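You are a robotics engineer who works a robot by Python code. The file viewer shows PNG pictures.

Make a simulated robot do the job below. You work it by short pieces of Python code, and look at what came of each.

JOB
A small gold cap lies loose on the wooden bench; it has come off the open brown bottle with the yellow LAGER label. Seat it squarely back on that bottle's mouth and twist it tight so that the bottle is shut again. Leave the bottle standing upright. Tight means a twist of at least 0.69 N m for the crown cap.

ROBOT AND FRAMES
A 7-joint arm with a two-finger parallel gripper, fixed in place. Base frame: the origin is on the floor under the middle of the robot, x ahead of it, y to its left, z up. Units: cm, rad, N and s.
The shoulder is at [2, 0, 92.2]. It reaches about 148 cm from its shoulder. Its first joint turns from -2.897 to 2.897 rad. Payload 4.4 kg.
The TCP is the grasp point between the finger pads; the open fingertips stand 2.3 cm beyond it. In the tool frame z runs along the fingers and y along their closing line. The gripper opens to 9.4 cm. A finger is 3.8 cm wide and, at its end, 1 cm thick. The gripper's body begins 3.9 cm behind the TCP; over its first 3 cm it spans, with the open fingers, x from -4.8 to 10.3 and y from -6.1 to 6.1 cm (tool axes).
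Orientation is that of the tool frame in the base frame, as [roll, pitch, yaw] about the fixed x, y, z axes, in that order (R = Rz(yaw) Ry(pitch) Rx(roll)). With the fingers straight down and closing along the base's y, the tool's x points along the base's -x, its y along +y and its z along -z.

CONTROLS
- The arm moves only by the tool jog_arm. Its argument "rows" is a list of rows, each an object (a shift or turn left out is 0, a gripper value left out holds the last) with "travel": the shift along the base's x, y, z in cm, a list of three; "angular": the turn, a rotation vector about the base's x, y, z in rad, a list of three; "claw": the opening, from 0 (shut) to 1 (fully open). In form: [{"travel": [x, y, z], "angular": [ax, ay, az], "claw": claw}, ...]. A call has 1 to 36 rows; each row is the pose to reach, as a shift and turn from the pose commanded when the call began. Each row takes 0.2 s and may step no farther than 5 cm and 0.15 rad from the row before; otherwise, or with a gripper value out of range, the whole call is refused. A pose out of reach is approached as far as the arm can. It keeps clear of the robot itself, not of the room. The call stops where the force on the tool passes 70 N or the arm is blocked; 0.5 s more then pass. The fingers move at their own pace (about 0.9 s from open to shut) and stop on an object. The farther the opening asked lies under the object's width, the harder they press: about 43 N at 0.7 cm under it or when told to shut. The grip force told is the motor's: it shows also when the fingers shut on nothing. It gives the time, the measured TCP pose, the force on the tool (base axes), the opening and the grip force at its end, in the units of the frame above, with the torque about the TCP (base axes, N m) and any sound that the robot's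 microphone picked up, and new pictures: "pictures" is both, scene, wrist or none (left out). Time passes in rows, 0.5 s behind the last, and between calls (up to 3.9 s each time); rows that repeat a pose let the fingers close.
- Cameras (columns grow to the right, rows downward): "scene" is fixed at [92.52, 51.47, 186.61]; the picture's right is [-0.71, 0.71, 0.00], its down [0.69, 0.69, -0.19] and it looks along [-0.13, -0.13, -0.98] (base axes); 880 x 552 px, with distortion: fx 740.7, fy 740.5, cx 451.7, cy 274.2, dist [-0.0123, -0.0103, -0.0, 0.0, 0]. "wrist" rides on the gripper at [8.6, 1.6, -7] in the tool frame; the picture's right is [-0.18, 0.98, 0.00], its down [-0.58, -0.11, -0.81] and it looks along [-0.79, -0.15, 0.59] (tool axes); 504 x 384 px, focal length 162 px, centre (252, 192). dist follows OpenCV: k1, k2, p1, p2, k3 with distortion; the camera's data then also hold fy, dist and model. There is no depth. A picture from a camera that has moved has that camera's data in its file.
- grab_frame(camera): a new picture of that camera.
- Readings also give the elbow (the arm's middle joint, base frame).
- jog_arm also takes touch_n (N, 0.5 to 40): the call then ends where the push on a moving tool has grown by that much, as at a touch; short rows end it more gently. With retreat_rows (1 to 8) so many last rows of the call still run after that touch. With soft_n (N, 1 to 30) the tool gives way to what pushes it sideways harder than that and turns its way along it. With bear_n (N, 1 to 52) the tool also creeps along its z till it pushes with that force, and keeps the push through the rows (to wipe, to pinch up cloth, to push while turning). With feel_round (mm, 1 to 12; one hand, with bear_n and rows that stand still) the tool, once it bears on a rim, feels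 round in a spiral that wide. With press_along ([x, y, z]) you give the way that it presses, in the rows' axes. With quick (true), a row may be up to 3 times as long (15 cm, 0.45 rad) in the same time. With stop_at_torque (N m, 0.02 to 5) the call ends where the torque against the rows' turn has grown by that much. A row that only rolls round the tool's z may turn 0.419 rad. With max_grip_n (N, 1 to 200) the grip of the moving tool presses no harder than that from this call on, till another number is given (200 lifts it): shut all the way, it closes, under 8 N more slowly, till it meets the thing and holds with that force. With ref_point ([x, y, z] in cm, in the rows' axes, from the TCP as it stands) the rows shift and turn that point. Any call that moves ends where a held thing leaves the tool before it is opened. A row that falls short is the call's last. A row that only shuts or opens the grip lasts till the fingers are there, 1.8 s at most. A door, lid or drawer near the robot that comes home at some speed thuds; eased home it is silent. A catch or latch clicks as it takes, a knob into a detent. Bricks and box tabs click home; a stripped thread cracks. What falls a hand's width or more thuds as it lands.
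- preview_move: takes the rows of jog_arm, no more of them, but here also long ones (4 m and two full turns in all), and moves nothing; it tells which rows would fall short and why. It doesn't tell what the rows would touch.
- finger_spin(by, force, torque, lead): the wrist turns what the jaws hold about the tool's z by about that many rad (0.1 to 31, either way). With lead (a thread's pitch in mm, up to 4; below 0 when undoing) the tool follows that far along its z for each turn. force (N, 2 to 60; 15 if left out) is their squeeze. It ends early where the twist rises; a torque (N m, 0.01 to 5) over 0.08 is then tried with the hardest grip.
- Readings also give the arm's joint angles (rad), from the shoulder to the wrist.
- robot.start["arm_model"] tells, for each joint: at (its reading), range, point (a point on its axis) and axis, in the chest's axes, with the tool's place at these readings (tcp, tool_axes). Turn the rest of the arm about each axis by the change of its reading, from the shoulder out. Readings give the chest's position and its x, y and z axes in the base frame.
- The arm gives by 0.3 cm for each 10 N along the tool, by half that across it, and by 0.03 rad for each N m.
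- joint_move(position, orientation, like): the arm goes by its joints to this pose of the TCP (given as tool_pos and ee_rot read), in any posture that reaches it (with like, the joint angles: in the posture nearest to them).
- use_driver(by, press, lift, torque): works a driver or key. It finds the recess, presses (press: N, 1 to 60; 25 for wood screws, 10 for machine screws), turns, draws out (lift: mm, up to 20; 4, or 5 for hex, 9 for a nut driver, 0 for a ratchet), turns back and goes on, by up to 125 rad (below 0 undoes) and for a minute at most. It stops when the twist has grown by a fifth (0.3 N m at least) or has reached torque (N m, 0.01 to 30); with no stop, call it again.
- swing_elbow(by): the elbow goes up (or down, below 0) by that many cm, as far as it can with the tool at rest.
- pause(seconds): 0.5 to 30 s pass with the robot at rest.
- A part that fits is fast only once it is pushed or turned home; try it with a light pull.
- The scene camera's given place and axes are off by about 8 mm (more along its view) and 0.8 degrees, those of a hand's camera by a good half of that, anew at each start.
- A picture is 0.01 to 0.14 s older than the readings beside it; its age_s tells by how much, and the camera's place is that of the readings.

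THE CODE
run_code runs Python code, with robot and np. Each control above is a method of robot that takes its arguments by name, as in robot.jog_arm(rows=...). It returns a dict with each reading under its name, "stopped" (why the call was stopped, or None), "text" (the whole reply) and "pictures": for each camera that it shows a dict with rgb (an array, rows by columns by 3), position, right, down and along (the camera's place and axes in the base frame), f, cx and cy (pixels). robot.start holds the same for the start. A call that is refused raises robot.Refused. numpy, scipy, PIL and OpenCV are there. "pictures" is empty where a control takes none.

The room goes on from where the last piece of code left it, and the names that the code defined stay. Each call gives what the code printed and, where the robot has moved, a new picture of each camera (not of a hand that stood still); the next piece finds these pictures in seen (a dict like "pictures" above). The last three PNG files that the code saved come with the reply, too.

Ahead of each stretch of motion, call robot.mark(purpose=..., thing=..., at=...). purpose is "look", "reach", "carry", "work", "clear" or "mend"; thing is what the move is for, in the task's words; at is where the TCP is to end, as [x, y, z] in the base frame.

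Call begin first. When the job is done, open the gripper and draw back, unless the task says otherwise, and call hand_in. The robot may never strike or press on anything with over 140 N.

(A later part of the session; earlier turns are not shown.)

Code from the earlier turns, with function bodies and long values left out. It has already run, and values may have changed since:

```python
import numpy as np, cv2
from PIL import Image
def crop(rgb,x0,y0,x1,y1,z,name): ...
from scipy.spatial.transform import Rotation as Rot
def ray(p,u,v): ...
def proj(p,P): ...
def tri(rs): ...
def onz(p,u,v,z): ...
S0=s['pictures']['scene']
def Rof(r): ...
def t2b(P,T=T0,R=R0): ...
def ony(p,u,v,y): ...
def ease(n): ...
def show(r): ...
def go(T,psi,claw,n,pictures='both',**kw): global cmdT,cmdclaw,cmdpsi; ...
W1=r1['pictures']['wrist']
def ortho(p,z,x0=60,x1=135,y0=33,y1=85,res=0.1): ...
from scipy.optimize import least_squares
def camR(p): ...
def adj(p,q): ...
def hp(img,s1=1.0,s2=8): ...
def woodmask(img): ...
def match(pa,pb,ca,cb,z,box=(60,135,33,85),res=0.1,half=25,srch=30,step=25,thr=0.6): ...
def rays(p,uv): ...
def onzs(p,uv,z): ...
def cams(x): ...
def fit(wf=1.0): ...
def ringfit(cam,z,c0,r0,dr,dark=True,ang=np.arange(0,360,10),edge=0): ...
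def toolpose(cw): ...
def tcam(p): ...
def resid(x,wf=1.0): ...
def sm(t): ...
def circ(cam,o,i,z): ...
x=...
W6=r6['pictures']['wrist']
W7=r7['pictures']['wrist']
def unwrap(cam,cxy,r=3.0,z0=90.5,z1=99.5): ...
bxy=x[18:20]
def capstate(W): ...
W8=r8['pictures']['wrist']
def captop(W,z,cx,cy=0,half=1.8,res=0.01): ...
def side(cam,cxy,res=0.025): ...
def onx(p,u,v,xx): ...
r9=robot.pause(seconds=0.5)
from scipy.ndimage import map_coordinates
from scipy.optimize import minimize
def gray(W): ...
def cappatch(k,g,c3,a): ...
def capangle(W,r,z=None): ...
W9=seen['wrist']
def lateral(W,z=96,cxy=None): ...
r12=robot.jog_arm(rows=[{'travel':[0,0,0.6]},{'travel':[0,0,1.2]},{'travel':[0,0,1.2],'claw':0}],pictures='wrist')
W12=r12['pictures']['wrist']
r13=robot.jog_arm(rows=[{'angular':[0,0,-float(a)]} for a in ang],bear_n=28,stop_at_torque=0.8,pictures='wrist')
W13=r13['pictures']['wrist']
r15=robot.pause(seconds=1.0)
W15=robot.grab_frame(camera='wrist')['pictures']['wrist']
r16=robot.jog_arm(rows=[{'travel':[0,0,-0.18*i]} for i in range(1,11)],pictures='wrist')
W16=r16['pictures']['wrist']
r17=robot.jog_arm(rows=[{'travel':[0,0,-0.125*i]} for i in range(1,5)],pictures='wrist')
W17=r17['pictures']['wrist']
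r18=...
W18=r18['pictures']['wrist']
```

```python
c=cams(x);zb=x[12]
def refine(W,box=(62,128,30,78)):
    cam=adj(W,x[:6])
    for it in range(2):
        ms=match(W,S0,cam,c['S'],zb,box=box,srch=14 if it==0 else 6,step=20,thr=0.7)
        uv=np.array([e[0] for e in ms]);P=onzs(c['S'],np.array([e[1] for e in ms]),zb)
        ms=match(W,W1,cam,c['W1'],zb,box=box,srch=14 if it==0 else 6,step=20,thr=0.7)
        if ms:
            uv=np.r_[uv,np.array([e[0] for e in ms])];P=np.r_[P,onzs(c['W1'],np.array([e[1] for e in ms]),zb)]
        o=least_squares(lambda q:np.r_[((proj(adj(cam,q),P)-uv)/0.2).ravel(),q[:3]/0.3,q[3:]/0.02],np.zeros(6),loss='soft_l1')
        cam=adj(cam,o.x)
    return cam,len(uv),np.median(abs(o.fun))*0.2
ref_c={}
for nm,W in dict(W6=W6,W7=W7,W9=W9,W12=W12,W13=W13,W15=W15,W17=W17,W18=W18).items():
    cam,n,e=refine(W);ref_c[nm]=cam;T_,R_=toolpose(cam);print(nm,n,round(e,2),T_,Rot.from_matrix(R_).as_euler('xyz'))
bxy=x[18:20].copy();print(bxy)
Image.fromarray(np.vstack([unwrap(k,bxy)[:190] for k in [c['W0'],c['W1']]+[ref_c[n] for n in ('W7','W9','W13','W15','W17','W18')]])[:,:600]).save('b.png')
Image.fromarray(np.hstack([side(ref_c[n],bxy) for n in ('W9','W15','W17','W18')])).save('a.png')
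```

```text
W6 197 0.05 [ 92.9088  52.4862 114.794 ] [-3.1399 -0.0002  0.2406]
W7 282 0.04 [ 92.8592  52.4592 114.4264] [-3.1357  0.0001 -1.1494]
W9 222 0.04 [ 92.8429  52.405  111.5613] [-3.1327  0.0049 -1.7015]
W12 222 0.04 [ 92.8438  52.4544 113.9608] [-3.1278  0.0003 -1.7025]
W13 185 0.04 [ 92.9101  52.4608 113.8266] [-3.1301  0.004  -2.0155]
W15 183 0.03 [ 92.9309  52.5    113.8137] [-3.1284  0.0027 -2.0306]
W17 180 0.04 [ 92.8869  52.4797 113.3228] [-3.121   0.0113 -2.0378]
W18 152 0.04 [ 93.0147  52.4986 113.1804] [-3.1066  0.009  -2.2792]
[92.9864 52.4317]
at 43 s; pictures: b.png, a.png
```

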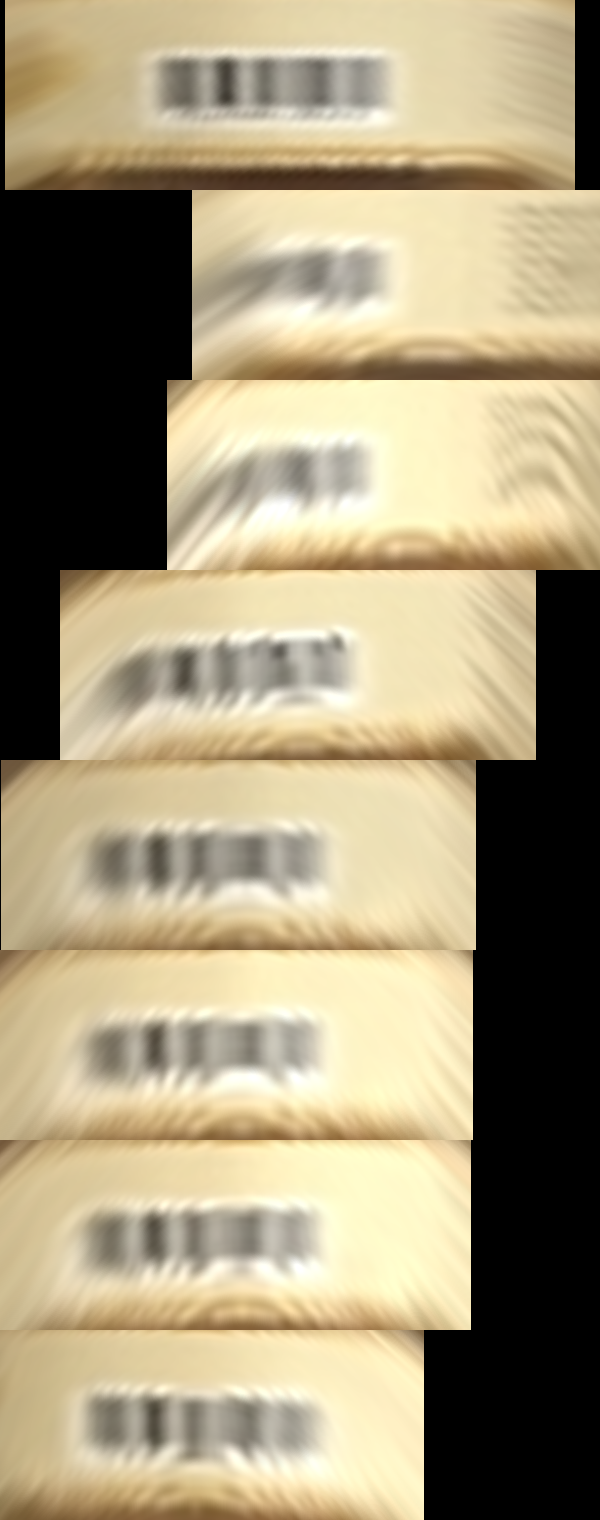

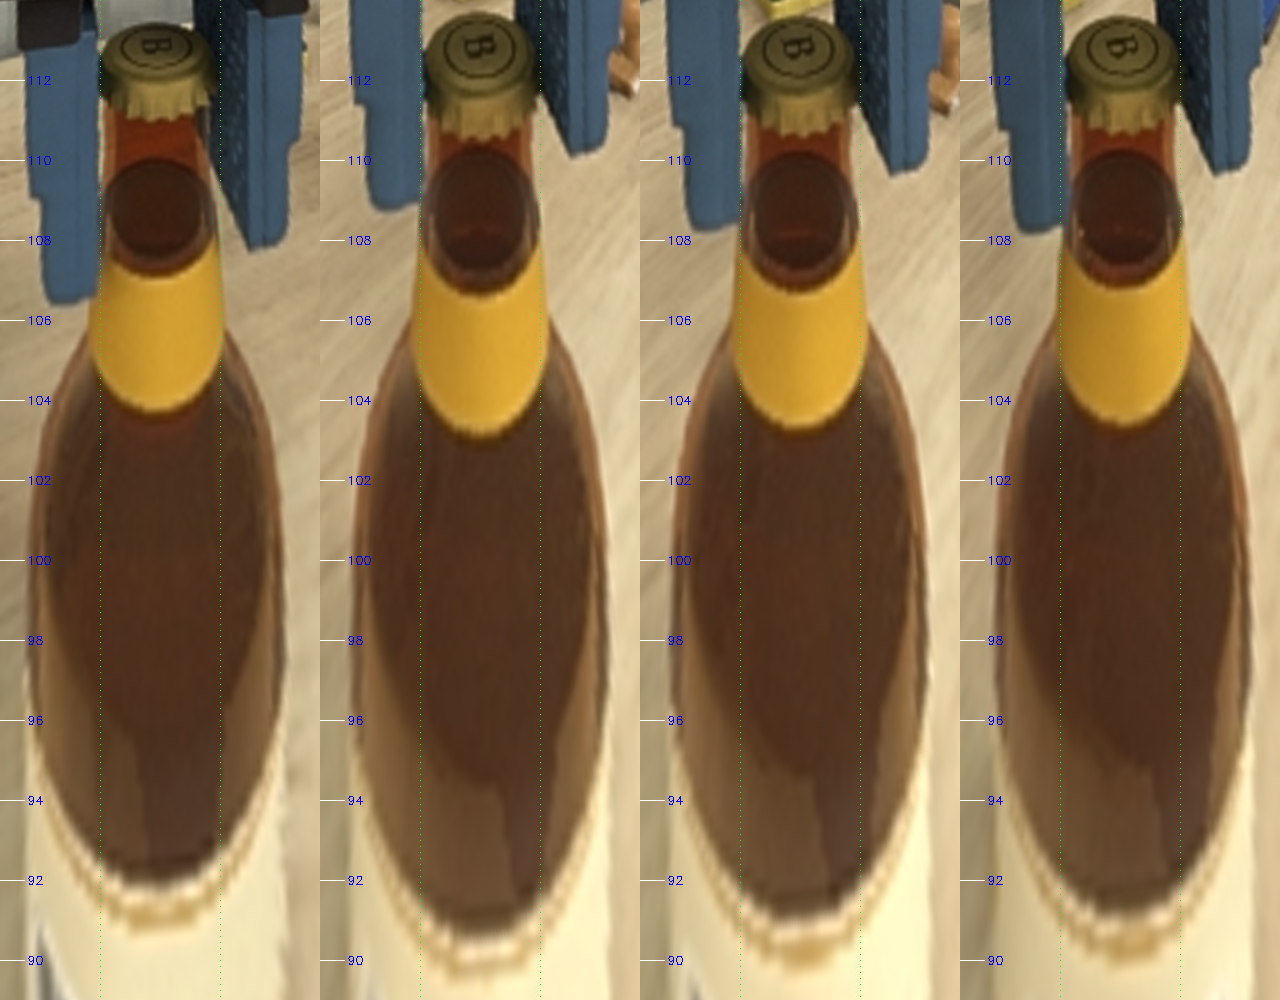

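```python
r19=robot.jog_arm(rows=[{'travel':[0,0,-0.025*i],'angular':[0,0,-0.035*i]} for i in range(1,5)],stop_at_torque=0.45,pictures='wrist');show(r19)
W19=r19['pictures']['wrist'];print(capangle(W19,r19))
ref_c['W19'],n,e=refine(W19);T_,R_=toolpose(ref_c['W19']);print(T_,Rot.from_matrix(R_).as_euler('xyz'))
Image.fromarray(np.vstack([unwrap(ref_c[n],bxy)[:190] for n in ('W17','W18','W19')])[:,:600]).save('b.png')
crop(W19['rgb'],185,100,315,235,7,'a.png')
```

```text
{'stopped': None, 'time': 43.7, 'tool_pos': [93.01, 52.52, 111.47], 'ee_rot': [-3.132, 0.009, -2.431], 'contact_force': [-0.9, -0.5, 37.1], 'ft_torque': [-0.04, 0.15, 0.51], 'opening': 2.93, 'gripper_force': 42.5, 'joint angles': [-0.525, 0.539, 0.206, 1.121, -0.01, 1.265, -0.183], 'elbow': [40.02, 21.94, 142.81], "joints allow a turn about the tool's z of": [3.142, -2.793]}
{'c': array([ 0.1 , -0.05, -1.38]), 'r': np.float64(0.848), 'slip': np.float64(-32.4), 'ncc': np.float64(0.89), 'yaw': np.float64(-139.3), 'absang': np.float64(-106.9)}
[ 92.8882  52.5999 111.5194] [-3.13    0.0082 -2.4132]
at 44 s; pictures: scene, wrist, b.png, a.png
```

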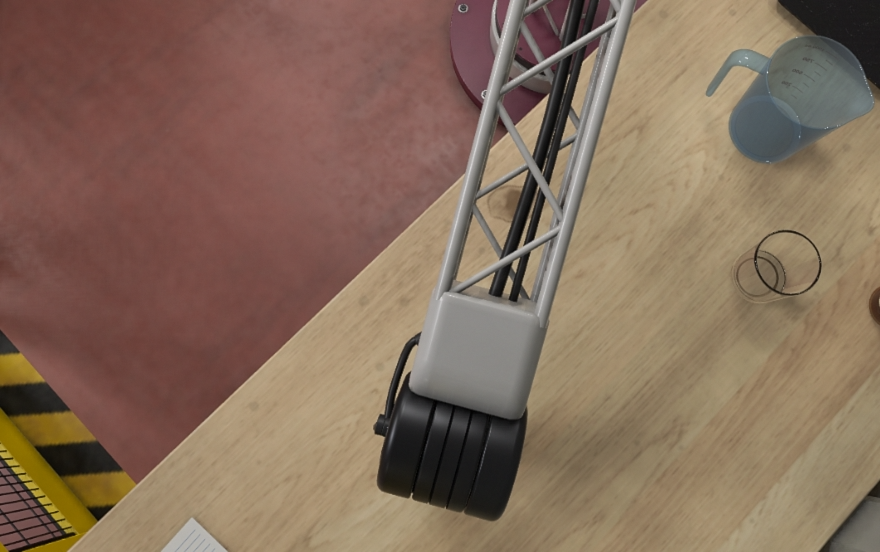

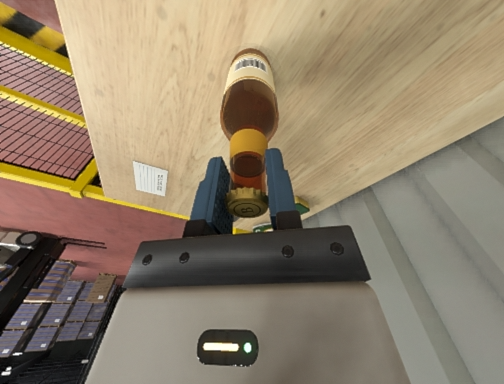

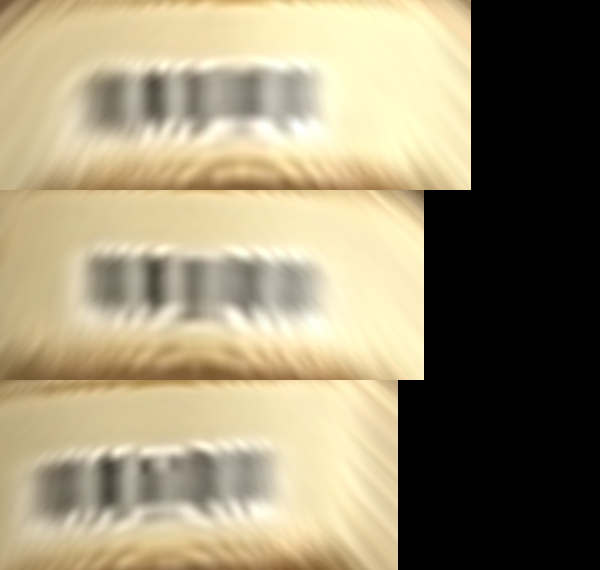

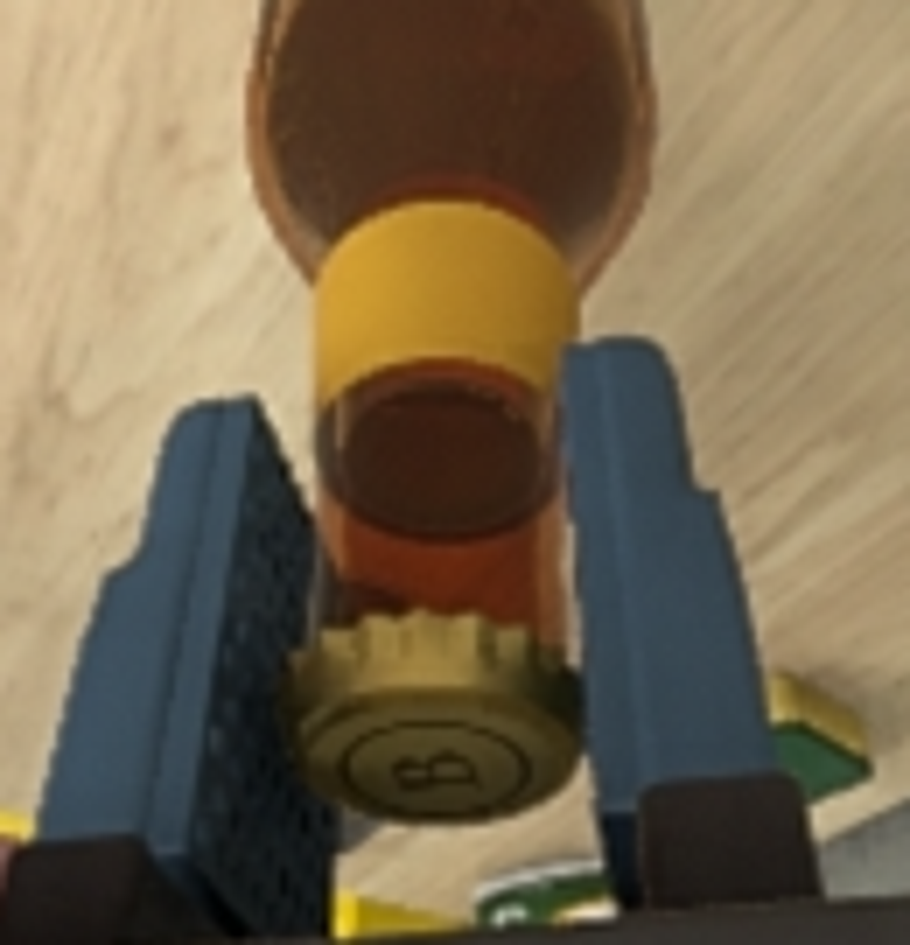

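```python
AA,ZZ=np.meshgrid(np.radians(np.arange(-185,-92,0.5)),np.arange(99.6,90.6,-0.06))
def lab(cam,q,r=3.0):
    a=AA+q[2]
    P=np.stack([bxy[0]+q[0]+r*np.cos(a).ravel(),bxy[1]+q[1]+r*np.sin(a).ravel(),ZZ.ravel()],1)
    uv=proj(cam,P)-0.5
    im=map_coordinates(gray(cam),[uv[:,1],uv[:,0]],order=3,prefilter=False).reshape(AA.shape)
    return im
def nrm(im):
    im=np.log(im+5);im=im-cv2.GaussianBlur(im,(0,0),14);v=im.ravel()-im.mean();return v/np.linalg.norm(v)
refl=nrm(lab(ref_c['W17'],[0,0,0]))
def botpose(cam):
    A=np.radians(np.arange(-60,25,1.5));a0=A[np.argmax([nrm(lab(cam,[0,0,a]))@refl for a in A])]
    o=minimize(lambda q:-nrm(lab(cam,q))@refl,[0,0,a0],method='Nelder-Mead',options={'initial_simplex':np.array([0,0,a0])+np.r_[np.zeros((1,3)),np.diag([.1,.1,.03])],'xatol':1e-4})
    return o.x,-o.fun
def both(nm,W,r):
    q,s_=botpose(ref_c[nm]);ca=capangle(W,r);yaw=np.degrees(Rot.from_matrix(toolpose(ref_c[nm])[1]).as_euler('xyz')[2])
    a=(yaw-ca['slip']-60)%360-300
    print(nm,'bottle',q[:2].round(2),round(np.degrees(q[2]),1),round(s_,2),'cap',round(a,1),'cap on bottle',round(a-np.degrees(q[2]),1),'capz',ca['c'][2],'slip',ca['slip'])
    return q
for nm,W,r in [('W9',W9,r9),('W12',W12,r12),('W13',W13,r13),('W15',W15,r15),('W17',W17,r17),('W18',W18,r18),('W19',W19,r19)]: both(nm,W,r)
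```

```text
W9 bottle [-0.08  0.04] 11.4 0.93 cap -74.1 cap on bottle -85.5 capz -1.4 slip -23.4
W12 bottle [-0.08  0.03] 11.7 0.93 cap -74.4 cap on bottle -86.1 capz 1.06 slip -23.1
W13 bottle [-0.01 -0.02] 1.2 0.96 cap -83.1 cap on bottle -84.3 capz 0.94 slip -32.4
W15 bottle [-0.01  0.01] 0.6 0.96 cap -85.2 cap on bottle -85.8 capz 0.93 slip -31.1
W17 bottle [0. 0.] 0.0 1.0 cap -86.2 cap on bottle -86.2 capz 0.41 slip -30.6
W18 bottle [ 0.09 -0.05] -1.9 0.95 cap -97.6 cap on bottle -95.7 capz 0.34 slip -33.0
W19 bottle [-0.08  0.04] -12.0 0.94 cap -105.9 cap on bottle -93.9 capz -1.38 slip -32.4
at 44 s; pictures: none, as the robot has not moved
```

```python
r20=robot.jog_arm(rows=[{'travel':[0,0,-z]} for z in (0.3,0.6,0.85,1.05,1.2,1.3)],pictures='wrist');show(r20)
W20=r20['pictures']['wrist'];ref_c['W20']=refine(W20)[0];both('W20',W20,r20)
```

```text
{'stopped': None, 'time': 45.0, 'tool_pos': [93.0, 52.5, 111.45], 'ee_rot': [-3.13, 0.011, -2.436], 'contact_force': [0.0, 2.2, 57.8], 'ft_torque': [-0.01, 0.19, 0.34], 'opening': 2.93, 'gripper_force': 43.4, 'joint angles': [-0.525, 0.539, 0.208, 1.122, -0.009, 1.262, -0.178], 'elbow': [39.99, 21.9, 142.81], "joints allow a turn about the tool's z of": [3.142, -2.793]}
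W20 bottle [-0.08  0.06] -12.9 0.94 cap -106.9 cap on bottle -94.0 capz -1.4 slip -32.6
at 45 s; pictures: scene, wrist
```

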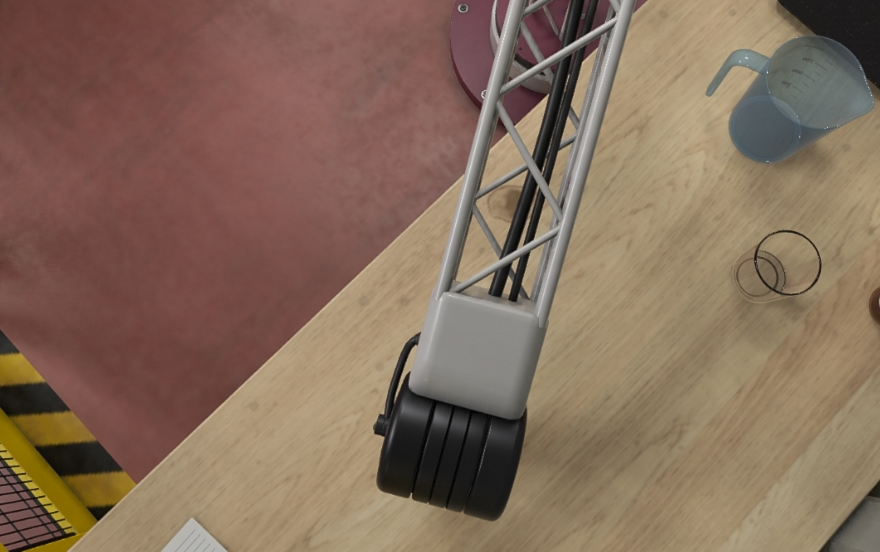

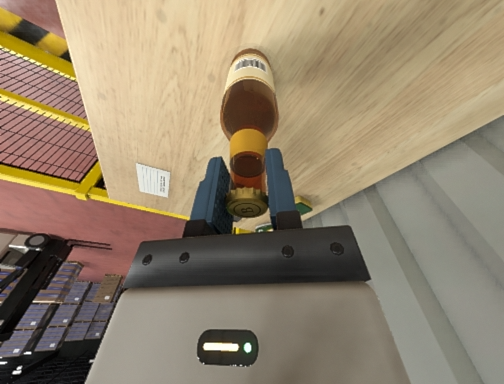

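```python
r21=robot.jog_arm(rows=[{'travel':[0,0,-z],'angular':[0,0,-a]} for z,a in [(0.25,0.01),(0.4,0.04),(0.42,0.08),(0.42,0.12),(0.42,0.16),(0.42,0.2)]],stop_at_torque=0.75,pictures='wrist');show(r21)
W21=r21['pictures']['wrist'];ref_c['W21']=refine(W21)[0];both('W21',W21,r21)
crop(W21['rgb'],185,100,315,235,7,'a.png')
```

```text
{'stopped': 'stopped in row 5: the force on the tool passed its limit at 93 N (the readings are from after the stop); the commanded pose is now the measured one', 'time': 47.0, 'tool_pos': [93.13, 52.37, 111.15], 'ee_rot': [-3.138, 0.007, -2.55], 'contact_force': [0.8, 0.0, 1.5], 'ft_torque': [-0.01, -0.06, 0.03], 'opening': 2.94, 'gripper_force': 43.3, 'joint angles': [-0.524, 0.541, 0.211, 1.122, -0.003, 1.262, -0.068], 'elbow': [40.16, 21.97, 142.46], "joints allow a turn about the tool's z of": [2.967, -2.793], 'stops so far': '1, the hardest at 93 N', 'stopped in row 5': 'the force on the tool passed its limit at 93 N (the readings are from after the stop); the commanded pose is now the measured one'}
W21 bottle [ 0.02 -0.02] -18.3 0.92 cap -108.3 cap on bottle -90.0 capz -1.85 slip -37.7
at 47 s; hardest force stop 93 N; pictures: scene, wrist, a.png
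```

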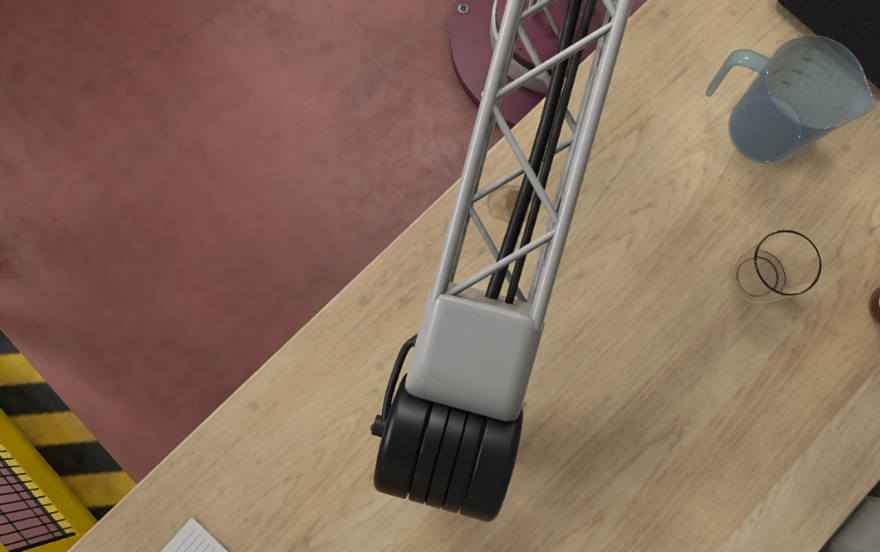

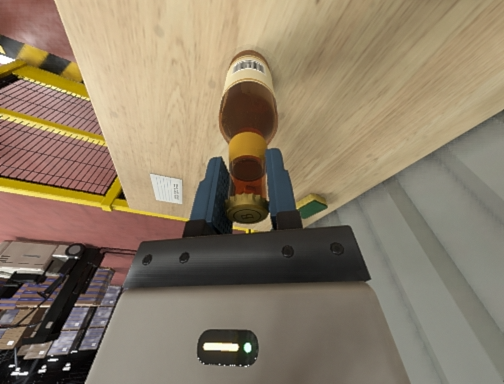

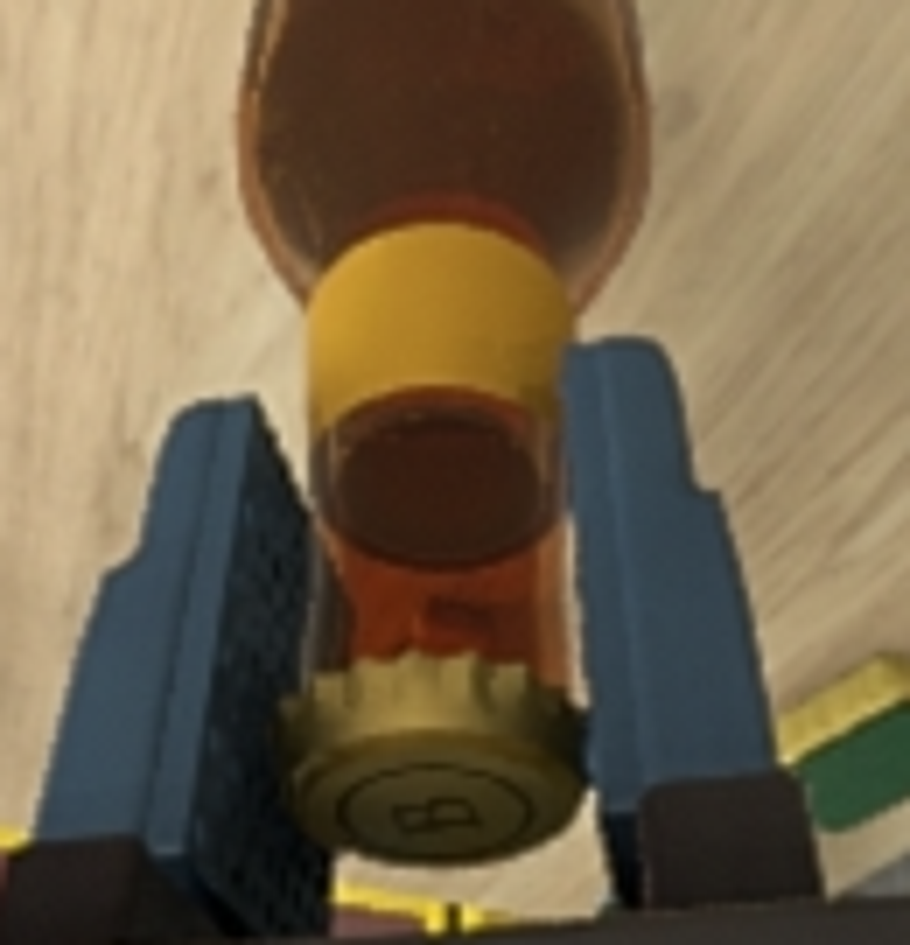

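```python
robot.mark(purpose='mend',thing='gold cap on the LAGER bottle',at=[93.0,52.43,113.7])
Tc,Rc=toolpose(ref_c['W21']);print(Tc,Rot.from_matrix(Rc).as_euler('xyz'))
zt=Rc[:,2];lev=np.cross(zt,[0,0,-1.0]);print(lev)
rows=[{'claw':0.42}]+[{'travel':[0,0,2.55*e],'angular':(np.array([lev[0],lev[1],0.07])*e).tolist(),'claw':0.42} for e in (0.25,0.6,0.88,1.0)]
r22=robot.jog_arm(rows=rows,pictures='wrist');show(r22)
W22=robot.grab_frame(camera='wrist')['pictures']['wrist'];ref_c['W22']=refine(W22)[0];both('W22',W22,r22);print(capangle(W22,r22))
Tc,Rc=toolpose(ref_c['W22']);print(Tc,Rot.from_matrix(Rc).as_euler('xyz'))
crop(W22['rgb'],185,100,315,235,7,'a.png')
print('finger step',onx(tcam(W8),185+722/7,110+422/7,1.85),onx(tcam(W8),185+100/7,110+503/7,1.85))
```

```text
[ 93.006   52.5789 111.0597] [-3.1385  0.0056 -2.5476]
[-0.0005  0.0064  0.    ]
{'stopped': None, 'time': 48.7, 'tool_pos': [93.01, 52.61, 113.78], 'ee_rot': [-3.138, 0.0, -2.48], 'contact_force': [0.9, -0.3, 1.0], 'ft_torque': [-0.01, 0.01, 0.01], 'opening': 3.98, 'gripper_force': 0.0, 'joint angles': [-0.525, 0.539, 0.195, 1.103, -0.005, 1.304, -0.134], 'elbow': [39.61, 21.76, 142.92], "joints allow a turn about the tool's z of": [3.142, -2.793], 'stops so far': '1, the hardest at 93 N'}
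W22 bottle [-0.01 -0.  ] -17.9 0.94 cap -110.6 cap on bottle -92.7 capz 0.63 slip -31.4
{'c': array([ 0.11, -0.12,  0.63]), 'r': np.float64(0.848), 'slip': np.float64(-31.4), 'ncc': np.float64(0.93), 'yaw': np.float64(-142.1), 'absang': np.float64(-110.7)}
[ 92.9129  52.6247 113.5286] [-3.1347 -0.0017 -2.4785]
finger step [1.85   2.7736 0.0251] [ 1.85   -2.8301  0.0353]
at 49 s; pictures: scene, wrist, a.png
```

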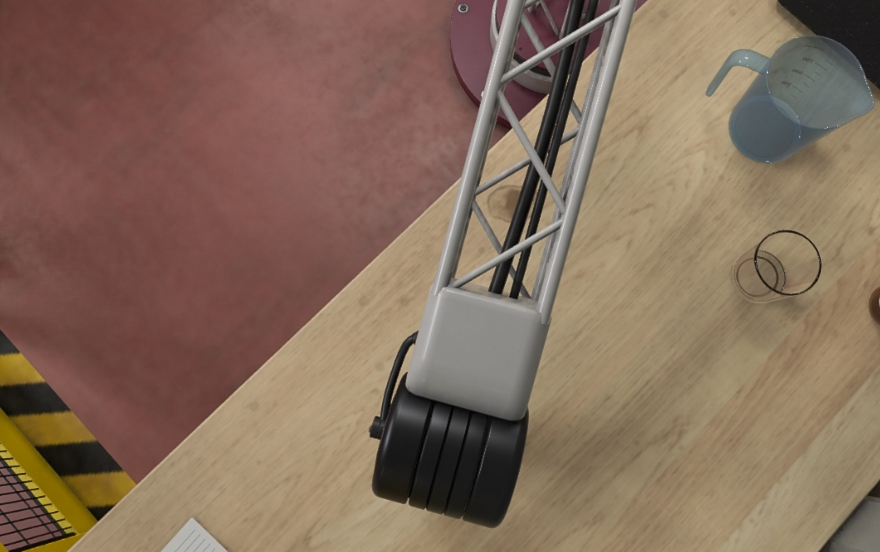

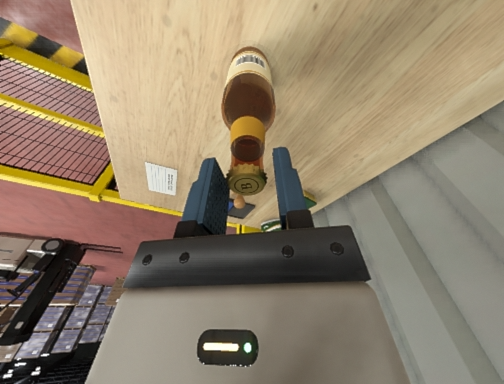

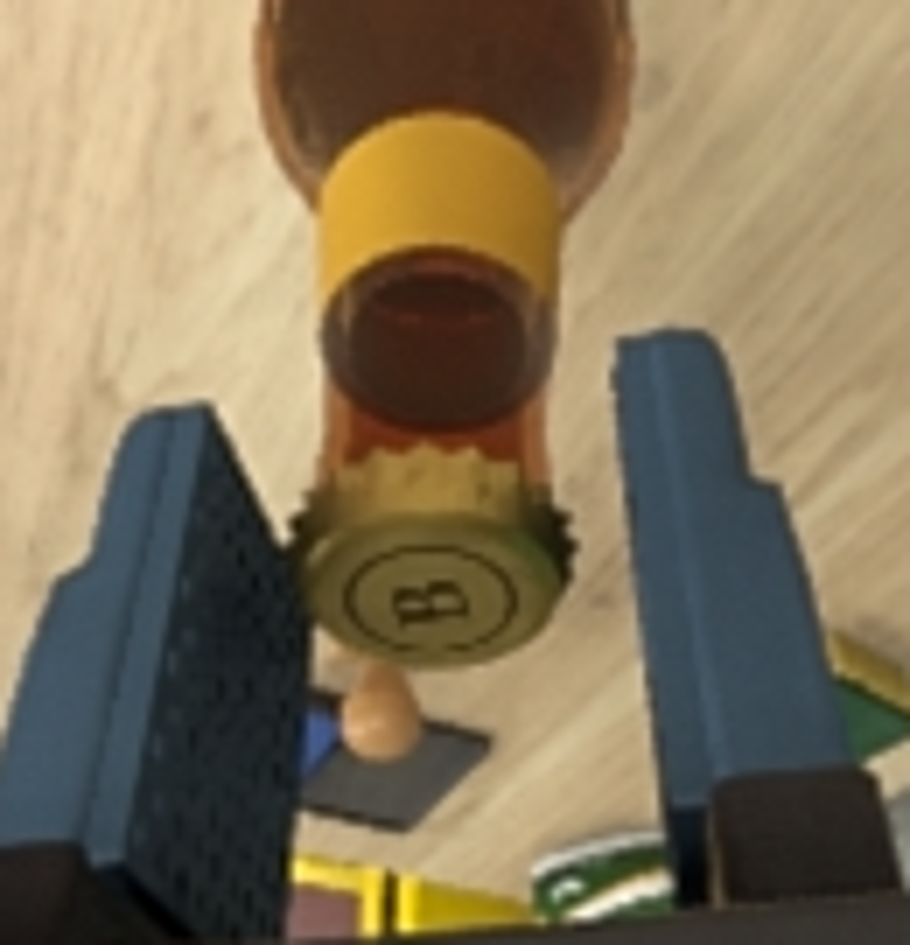

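```python
robot.mark(purpose='work',thing='gold cap on the LAGER bottle',at=[92.98,52.47,113.3])
d=[-0.01,-0.12,0.0]
r23=robot.jog_arm(rows=[{'travel':d},{'travel':d,'claw':0}]);show(r23)
r24=robot.jog_arm(rows=[{'travel':[0,0,-z]} for z in (0.3,0.8,1.35,1.9,2.35,2.7,3.0,3.2,3.35)],pictures='wrist');show(r24)
W24=r24['pictures']['wrist'];ref_c['W24']=refine(W24)[0];both('W24',W24,r24);print(np.array(r24['ft_torque'])@Rof(r24),np.array(r24['contact_force'])@Rof(r24))
```

```text
{'stopped': None, 'time': 49.6, 'tool_pos': [93.04, 52.44, 113.63], 'ee_rot': [-3.137, 0.001, -2.482], 'contact_force': [-0.1, -1.3, 0.0], 'ft_torque': [0.03, 0.04, -0.02], 'opening': 2.96, 'gripper_force': 43.3, 'joint angles': [-0.524, 0.538, 0.195, 1.105, -0.003, 1.302, -0.136], 'elbow': [39.84, 21.86, 142.92], "joints allow a turn about the tool's z of": [3.142, -2.793], 'stops so far': '1, the hardest at 93 N'}
{'stopped': None, 'time': 51.8, 'tool_pos': [93.16, 52.48, 113.22], 'ee_rot': [-3.124, 0.011, -2.484], 'contact_force': [-3.0, -1.9, 53.9], 'ft_torque': [-0.35, -0.06, -0.12], 'opening': 2.94, 'gripper_force': 43.9, 'joint angles': [-0.524, 0.534, 0.201, 1.11, -0.014, 1.283, -0.129], 'elbow': [39.58, 22.12, 143.19], "joints allow a turn about the tool's z of": [3.142, -2.793], 'stops so far': '1, the hardest at 93 N'}
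W24 bottle [ 0.03 -0.01] -18.2 0.94 cap -110.4 cap on bottle -92.2 capz 0.32 slip -31.8
[0.315  0.1685 0.1136] [  2.9426  -0.619  -53.9331]
at 52 s; pictures: scene, wrist
```

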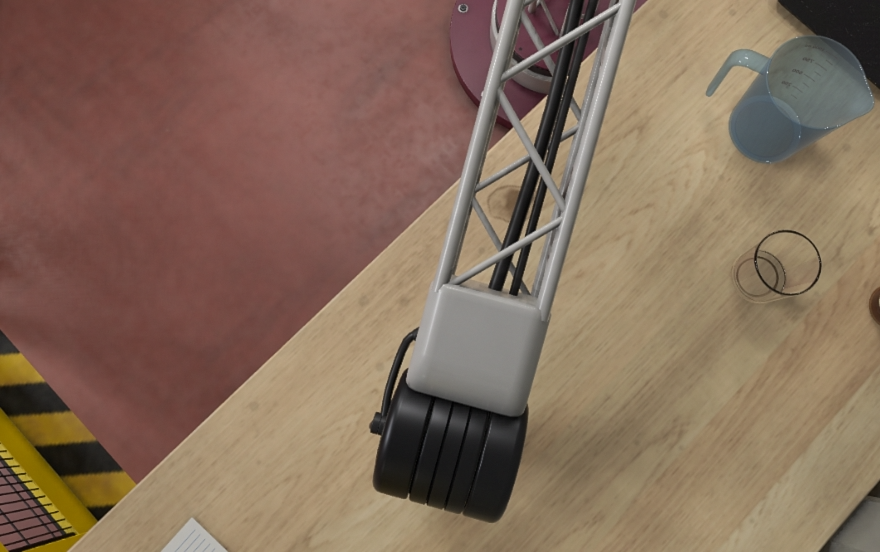

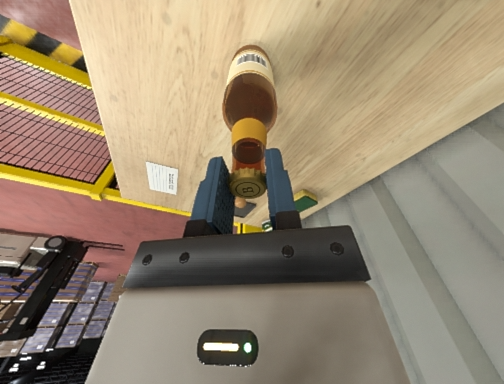

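```python
r25=robot.jog_arm(rows=[{'travel':[0,0,-z],'angular':[0,0,-a]} for z,a in [(0.3,0.03),(0.5,0.10),(0.55,0.17),(0.55,0.23)]],stop_at_torque=0.9,pictures='wrist');show(r25)
W25=r25['pictures']['wrist'];ref_c['W25']=refine(W25)[0];both('W25',W25,r25);print(np.array(r25['ft_torque'])@Rof(r25),np.array(r25['contact_force'])@Rof(r25))
```

```text
{'stopped': None, 'time': 52.9, 'tool_pos': [93.1, 52.53, 111.53], 'ee_rot': [-3.139, 0.011, -2.691], 'contact_force': [0.1, -0.5, 34.1], 'ft_torque': [-0.01, 0.01, 0.46], 'opening': 2.97, 'gripper_force': 42.7, 'joint angles': [-0.524, 0.538, 0.211, 1.119, -0.003, 1.264, 0.072], 'elbow': [40.03, 22.13, 142.73], "joints allow a turn about the tool's z of": [2.793, -2.967], 'stops so far': '1, the hardest at 93 N'}
W25 bottle [0.04 0.03] -23.8 0.92 cap -116.9 cap on bottle -93.2 capz -1.47 slip -36.8
[-0.0004  0.0122 -0.4601] [ -0.2474  -0.5821 -34.0979]
at 53 s; pictures: scene, wrist
```

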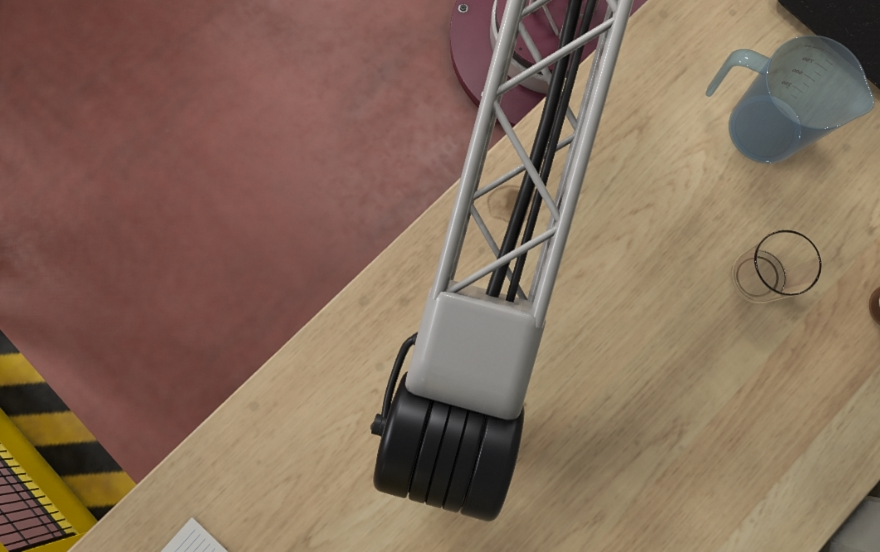

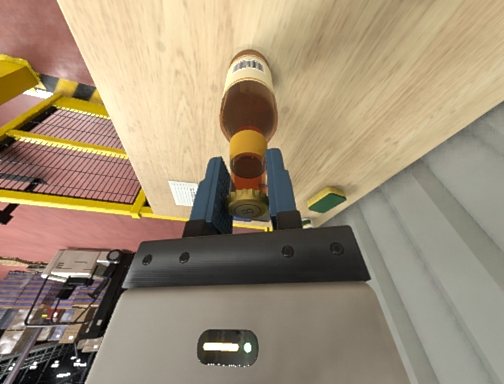

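```python
robot.mark(purpose='mend',thing='LAGER bottle',at=[93.05,52.48,111.55])
r26=robot.jog_arm(rows=[{'travel':[0,0,z],'angular':[0,0,0.008*z]} for z in (0.5,1.2,1.7,1.85)]);show(r26)
```

```text
{'stopped': None, 'time': 53.9, 'tool_pos': [93.09, 52.27, 111.45], 'ee_rot': [-3.139, 0.004, -2.692], 'contact_force': [0.9, 0.5, 1.8], 'ft_torque': [0.13, -0.09, 0.04], 'opening': 2.97, 'gripper_force': 42.7, 'joint angles': [-0.524, 0.538, 0.211, 1.117, -0.005, 1.272, 0.077], 'elbow': [40.03, 22.13, 142.73], "joints allow a turn about the tool's z of": [2.793, -2.967], 'stops so far': '1, the hardest at 93 N'}
at 54 s; pictures: scene, wrist
```

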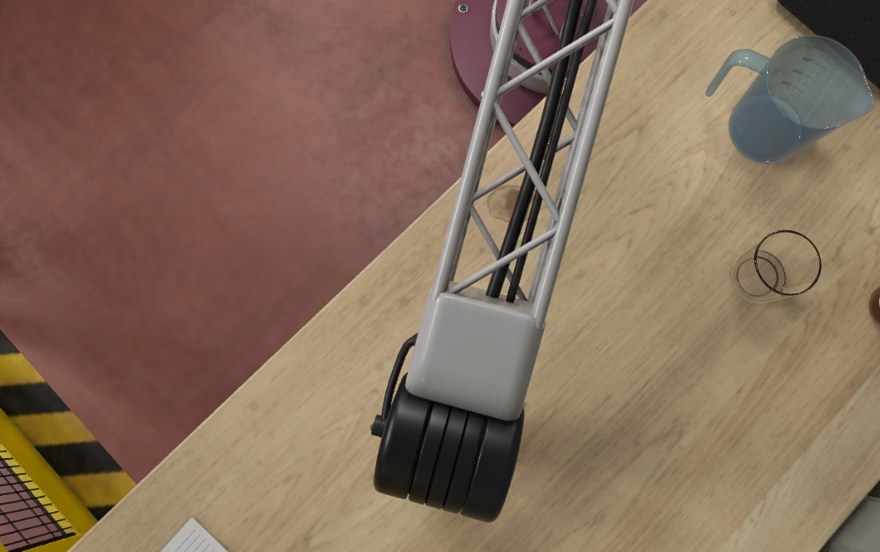

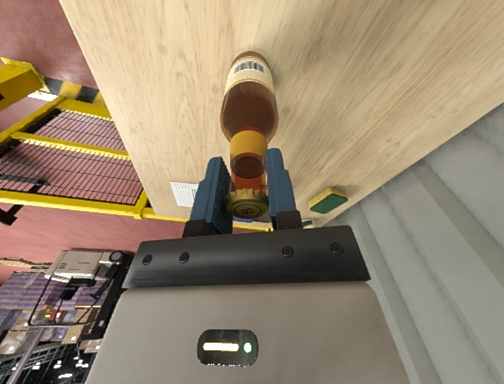

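```python
r27=robot.jog_arm(rows=[{'angular':[0,0,float(0.88*e)]} for e in ease(10)],stop_at_torque=0.25);show(r27)
assert r27['stopped'] is None
robot.mark(purpose='reach',thing='top of the gold cap',at=[93.0,52.45,115.8])
rows=[{'claw':0.42}]+[{'travel':[0,0,float(4.4*e)],'claw':0.42} for e in ease(5)]+[{'travel':[0,0,4.4],'claw':0.225}]
r28=robot.jog_arm(rows=rows,pictures='wrist');show(r28)
W28=r28['pictures']['wrist'];ref_c['W28']=refine(W28)[0]
Tc,Rc=toolpose(ref_c['W28']);print(Tc,Rot.from_matrix(Rc).as_euler('xyz'))
crop(W28['rgb'],185,80,315,215,7,'a.png')
Image.fromarray(np.vstack([unwrap(k,bxy)[:190] for k in (c['W0'],ref_c['W17'],ref_c['W28'])])[:,:700]).save('b.png')
print(botpose(ref_c['W28']))
k=tcam(W28)
for z in (2.8,2.9,3.0): print(ringfit(k,z,[0.07,-0.02,z],0.845,0.2,ang=np.r_[-50:51:10,140:221:10]))
```

```text
{'stopped': None, 'time': 56.2, 'tool_pos': [93.14, 52.27, 111.44], 'ee_rot': [3.137, 0.006, -1.813], 'contact_force': [0.5, 1.6, 1.0], 'ft_torque': [0.25, 0.17, -0.03], 'opening': 2.97, 'gripper_force': 43.2, 'joint angles': [-0.52, 0.539, 0.213, 1.114, 0.009, 1.278, -0.812], 'elbow': [40.23, 21.92, 142.75], "joints allow a turn about the tool's z of": [3.665, -2.094], 'stops so far': '1, the hardest at 93 N'}
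{'stopped': None, 'time': 58.8, 'tool_pos': [93.1, 52.4, 115.98], 'ee_rot': [-3.14, -0.001, -1.812], 'contact_force': [0.2, 0.5, 0.2], 'ft_torque': [0.0, -0.01, -0.02], 'opening': 2.09, 'gripper_force': 0.0, 'joint angles': [-0.522, 0.536, 0.188, 1.084, -0.002, 1.335, -0.808], 'elbow': [39.54, 21.69, 143.29], "joints allow a turn about the tool's z of": [3.665, -2.094], 'stops so far': '1, the hardest at 93 N'}
[ 92.905   52.3888 115.9577] [-3.1391 -0.0004 -1.8089]
(array([0.1012, 0.0426, 0.4342]), np.float64(0.943152904510498))
(array([ 0.168 , -0.0296,  2.8   ]), np.float64(0.8263274027148974), np.float64(0.015660994763764154))
(array([ 0.0745, -0.0494,  2.9   ]), np.float64(0.8344382801993943), np.float64(0.016247479073273917))
(array([-0.0196, -0.0709,  3.    ]), np.float64(0.8421347581044462), np.float64(0.01582579269322971))
at 59 s; pictures: scene, wrist, a.png, b.png
```

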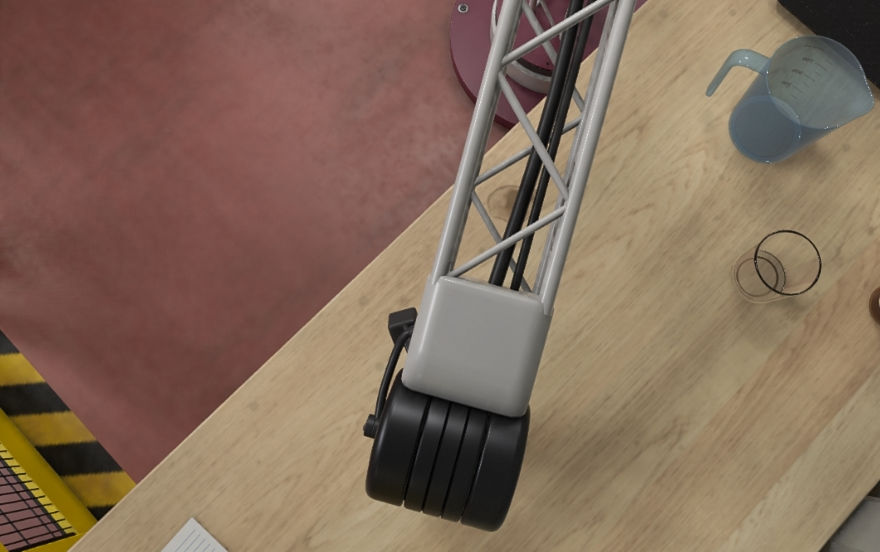

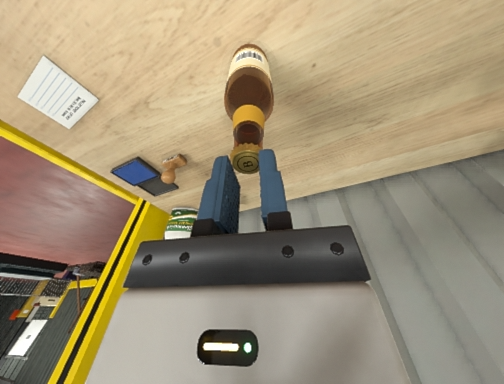

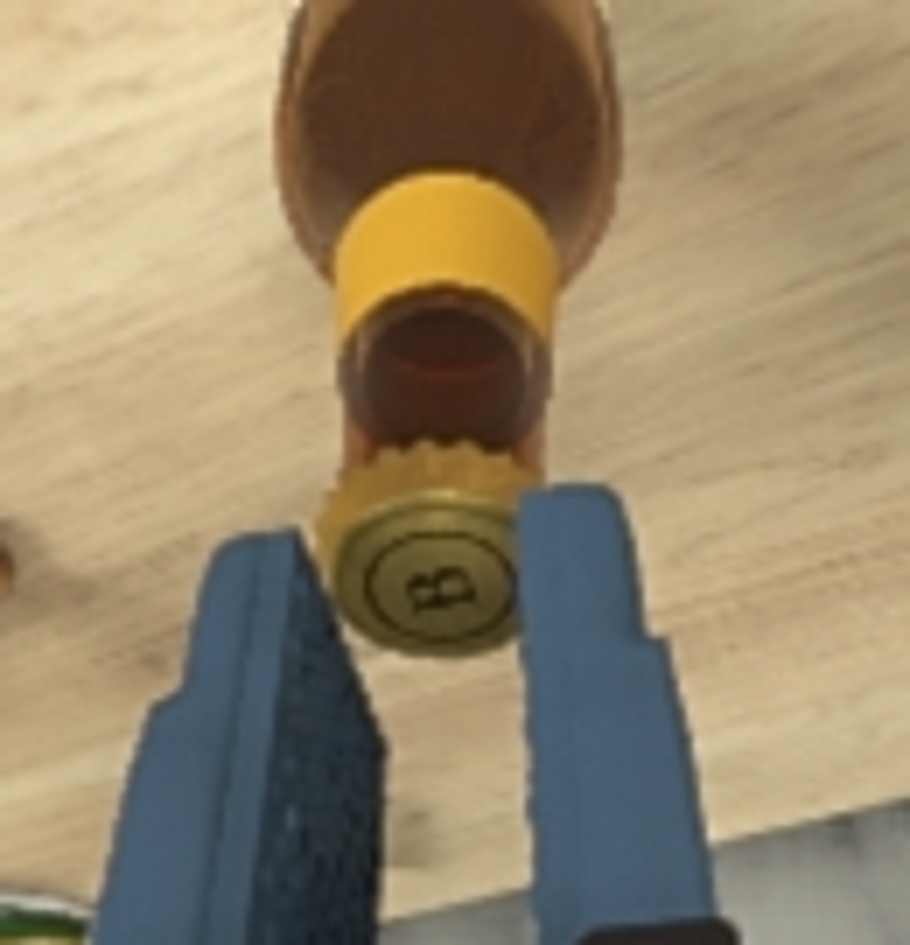

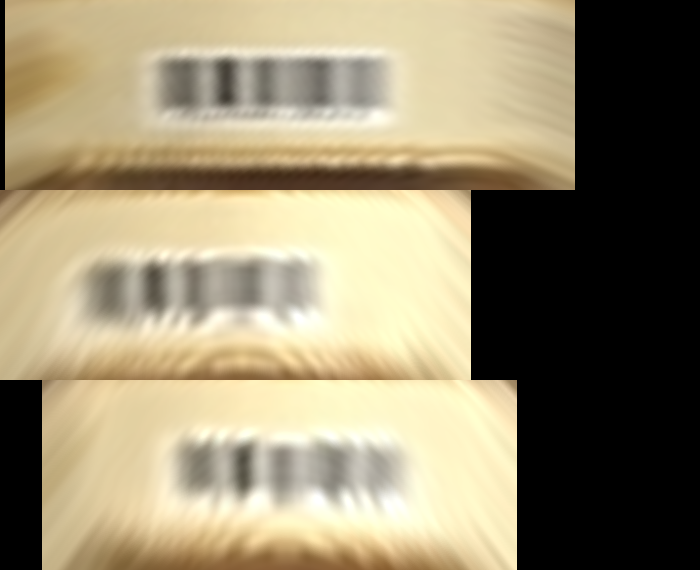

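```python
robot.mark(purpose='work',thing='gold cap on the LAGER bottle',at=[93.05,52.42,115.2])
r29=robot.jog_arm(rows=[{'travel':[0.03,0,-z]} for z in (0.3,0.6,0.9,1.35,1.9,2.45,2.95,3.35,3.65,3.85)],pictures='wrist');show(r29)
W29=r29['pictures']['wrist'];ref_c['W29']=refine(W29)[0];both('W29',W29,r29);print(np.array(r29['ft_torque'])@Rof(r29),np.array(r29['contact_force'])@Rof(r29))
crop(W29['rgb'],185,80,315,215,7,'a.png')
```

```text
{'stopped': None, 'time': 61.0, 'tool_pos': [93.15, 52.37, 115.17], 'ee_rot': [-3.133, 0.007, -1.812], 'contact_force': [0.2, -2.7, 53.9], 'ft_torque': [-0.12, 0.16, -0.06], 'opening': 2.09, 'gripper_force': 0.8, 'joint angles': [-0.522, 0.531, 0.195, 1.093, -0.002, 1.311, -0.808], 'elbow': [39.51, 21.46, 143.43], "joints allow a turn about the tool's z of": [3.665, -2.094], 'stops so far': '1, the hardest at 93 N'}
W29 bottle [0.11 0.05] 24.6 0.93 cap -67.6 cap on bottle -92.2 capz 2.12 slip -36.1
[-0.1263  0.1553  0.0596] [  2.1967  -1.3024 -53.9075]
at 61 s; pictures: scene, wrist, a.png
```

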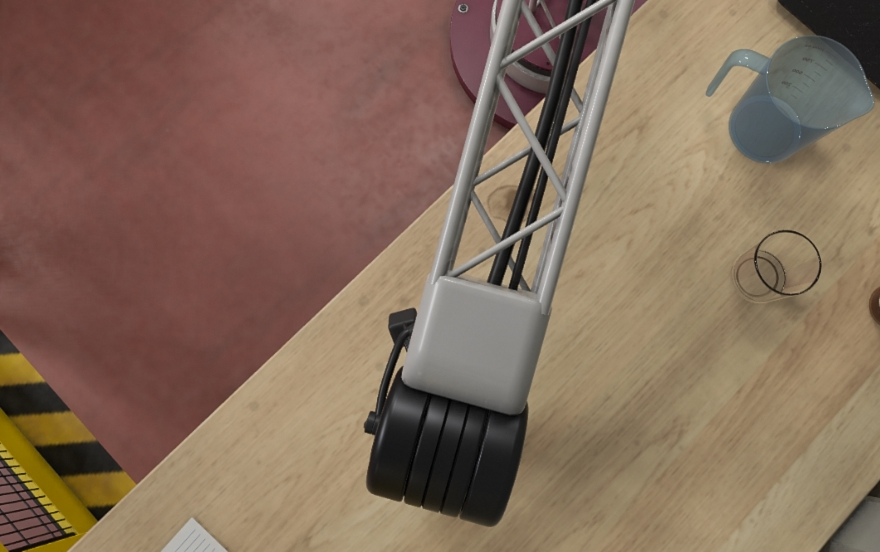

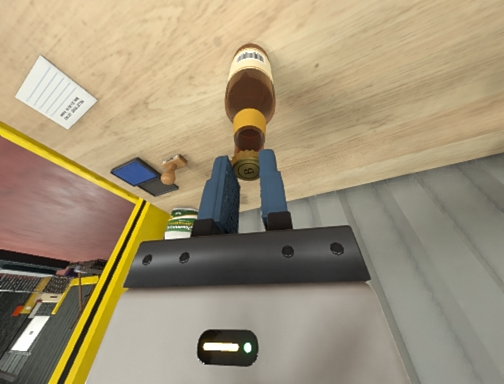

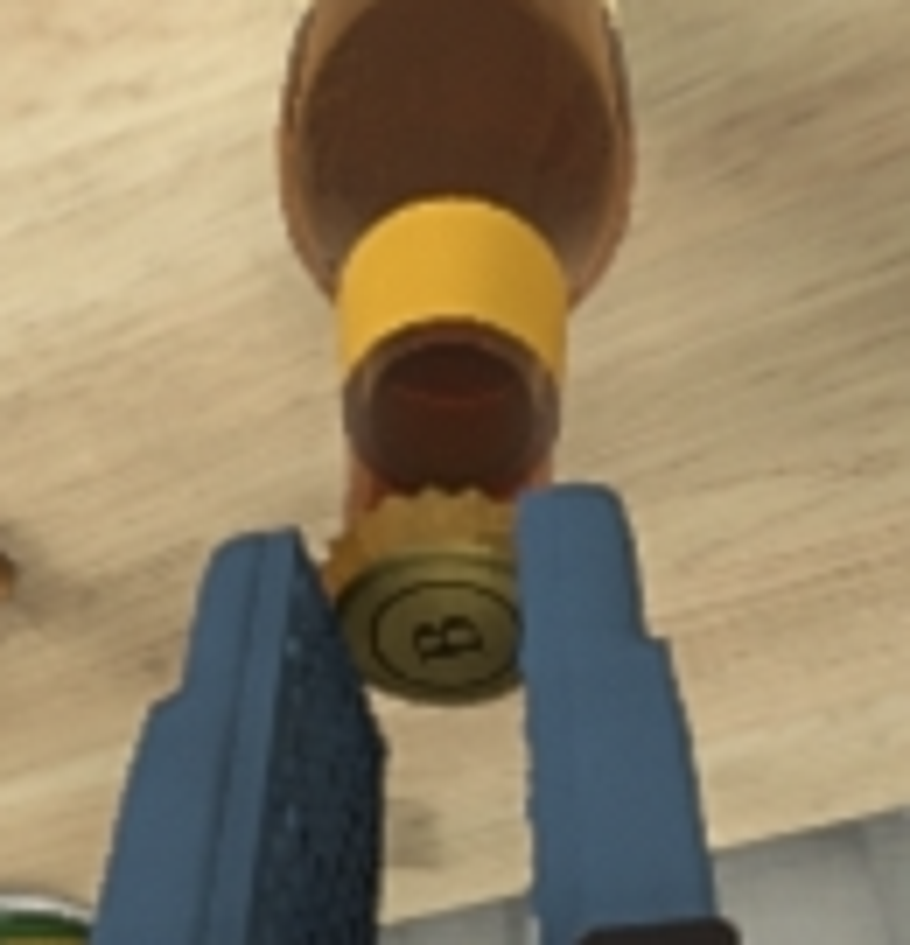

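```python
r30=robot.jog_arm(rows=[{'travel':[0,0,-z],'angular':[0,0,-a]} for z,a in [(0.3,0.005),(0.52,0.02),(0.6,0.06),(0.6,0.11),(0.6,0.16),(0.6,0.21)]],stop_at_torque=0.92,pictures='wrist');show(r30)
W30=r30['pictures']['wrist'];ref_c['W30']=refine(W30)[0];both('W30',W30,r30);print(np.array(r30['ft_torque'])@Rof(r30),np.array(r30['contact_force'])@Rof(r30))
crop(W30['rgb'],185,80,315,215,7,'a.png')
```

```text
{'stopped': None, 'time': 63.5, 'tool_pos': [93.17, 52.41, 115.16], 'ee_rot': [-3.136, 0.008, -2.004], 'contact_force': [-4.7, -5.7, 66.6], 'ft_torque': [-0.02, 0.37, 0.59], 'opening': 2.12, 'gripper_force': 1.2, 'joint angles': [-0.522, 0.532, 0.195, 1.089, 0.0, 1.314, -0.616], 'elbow': [39.73, 21.48, 143.11], "joints allow a turn about the tool's z of": [3.491, -2.269], 'stops so far': '1, the hardest at 93 N'}
W30 bottle [0.09 0.13] 21.4 0.92 cap -70.6 cap on bottle -92.1 capz 2.06 slip -43.8
[-0.3321  0.1702 -0.5883] [  6.6134   1.5003 -66.6645]
at 63 s; pictures: scene, wrist, a.png
```

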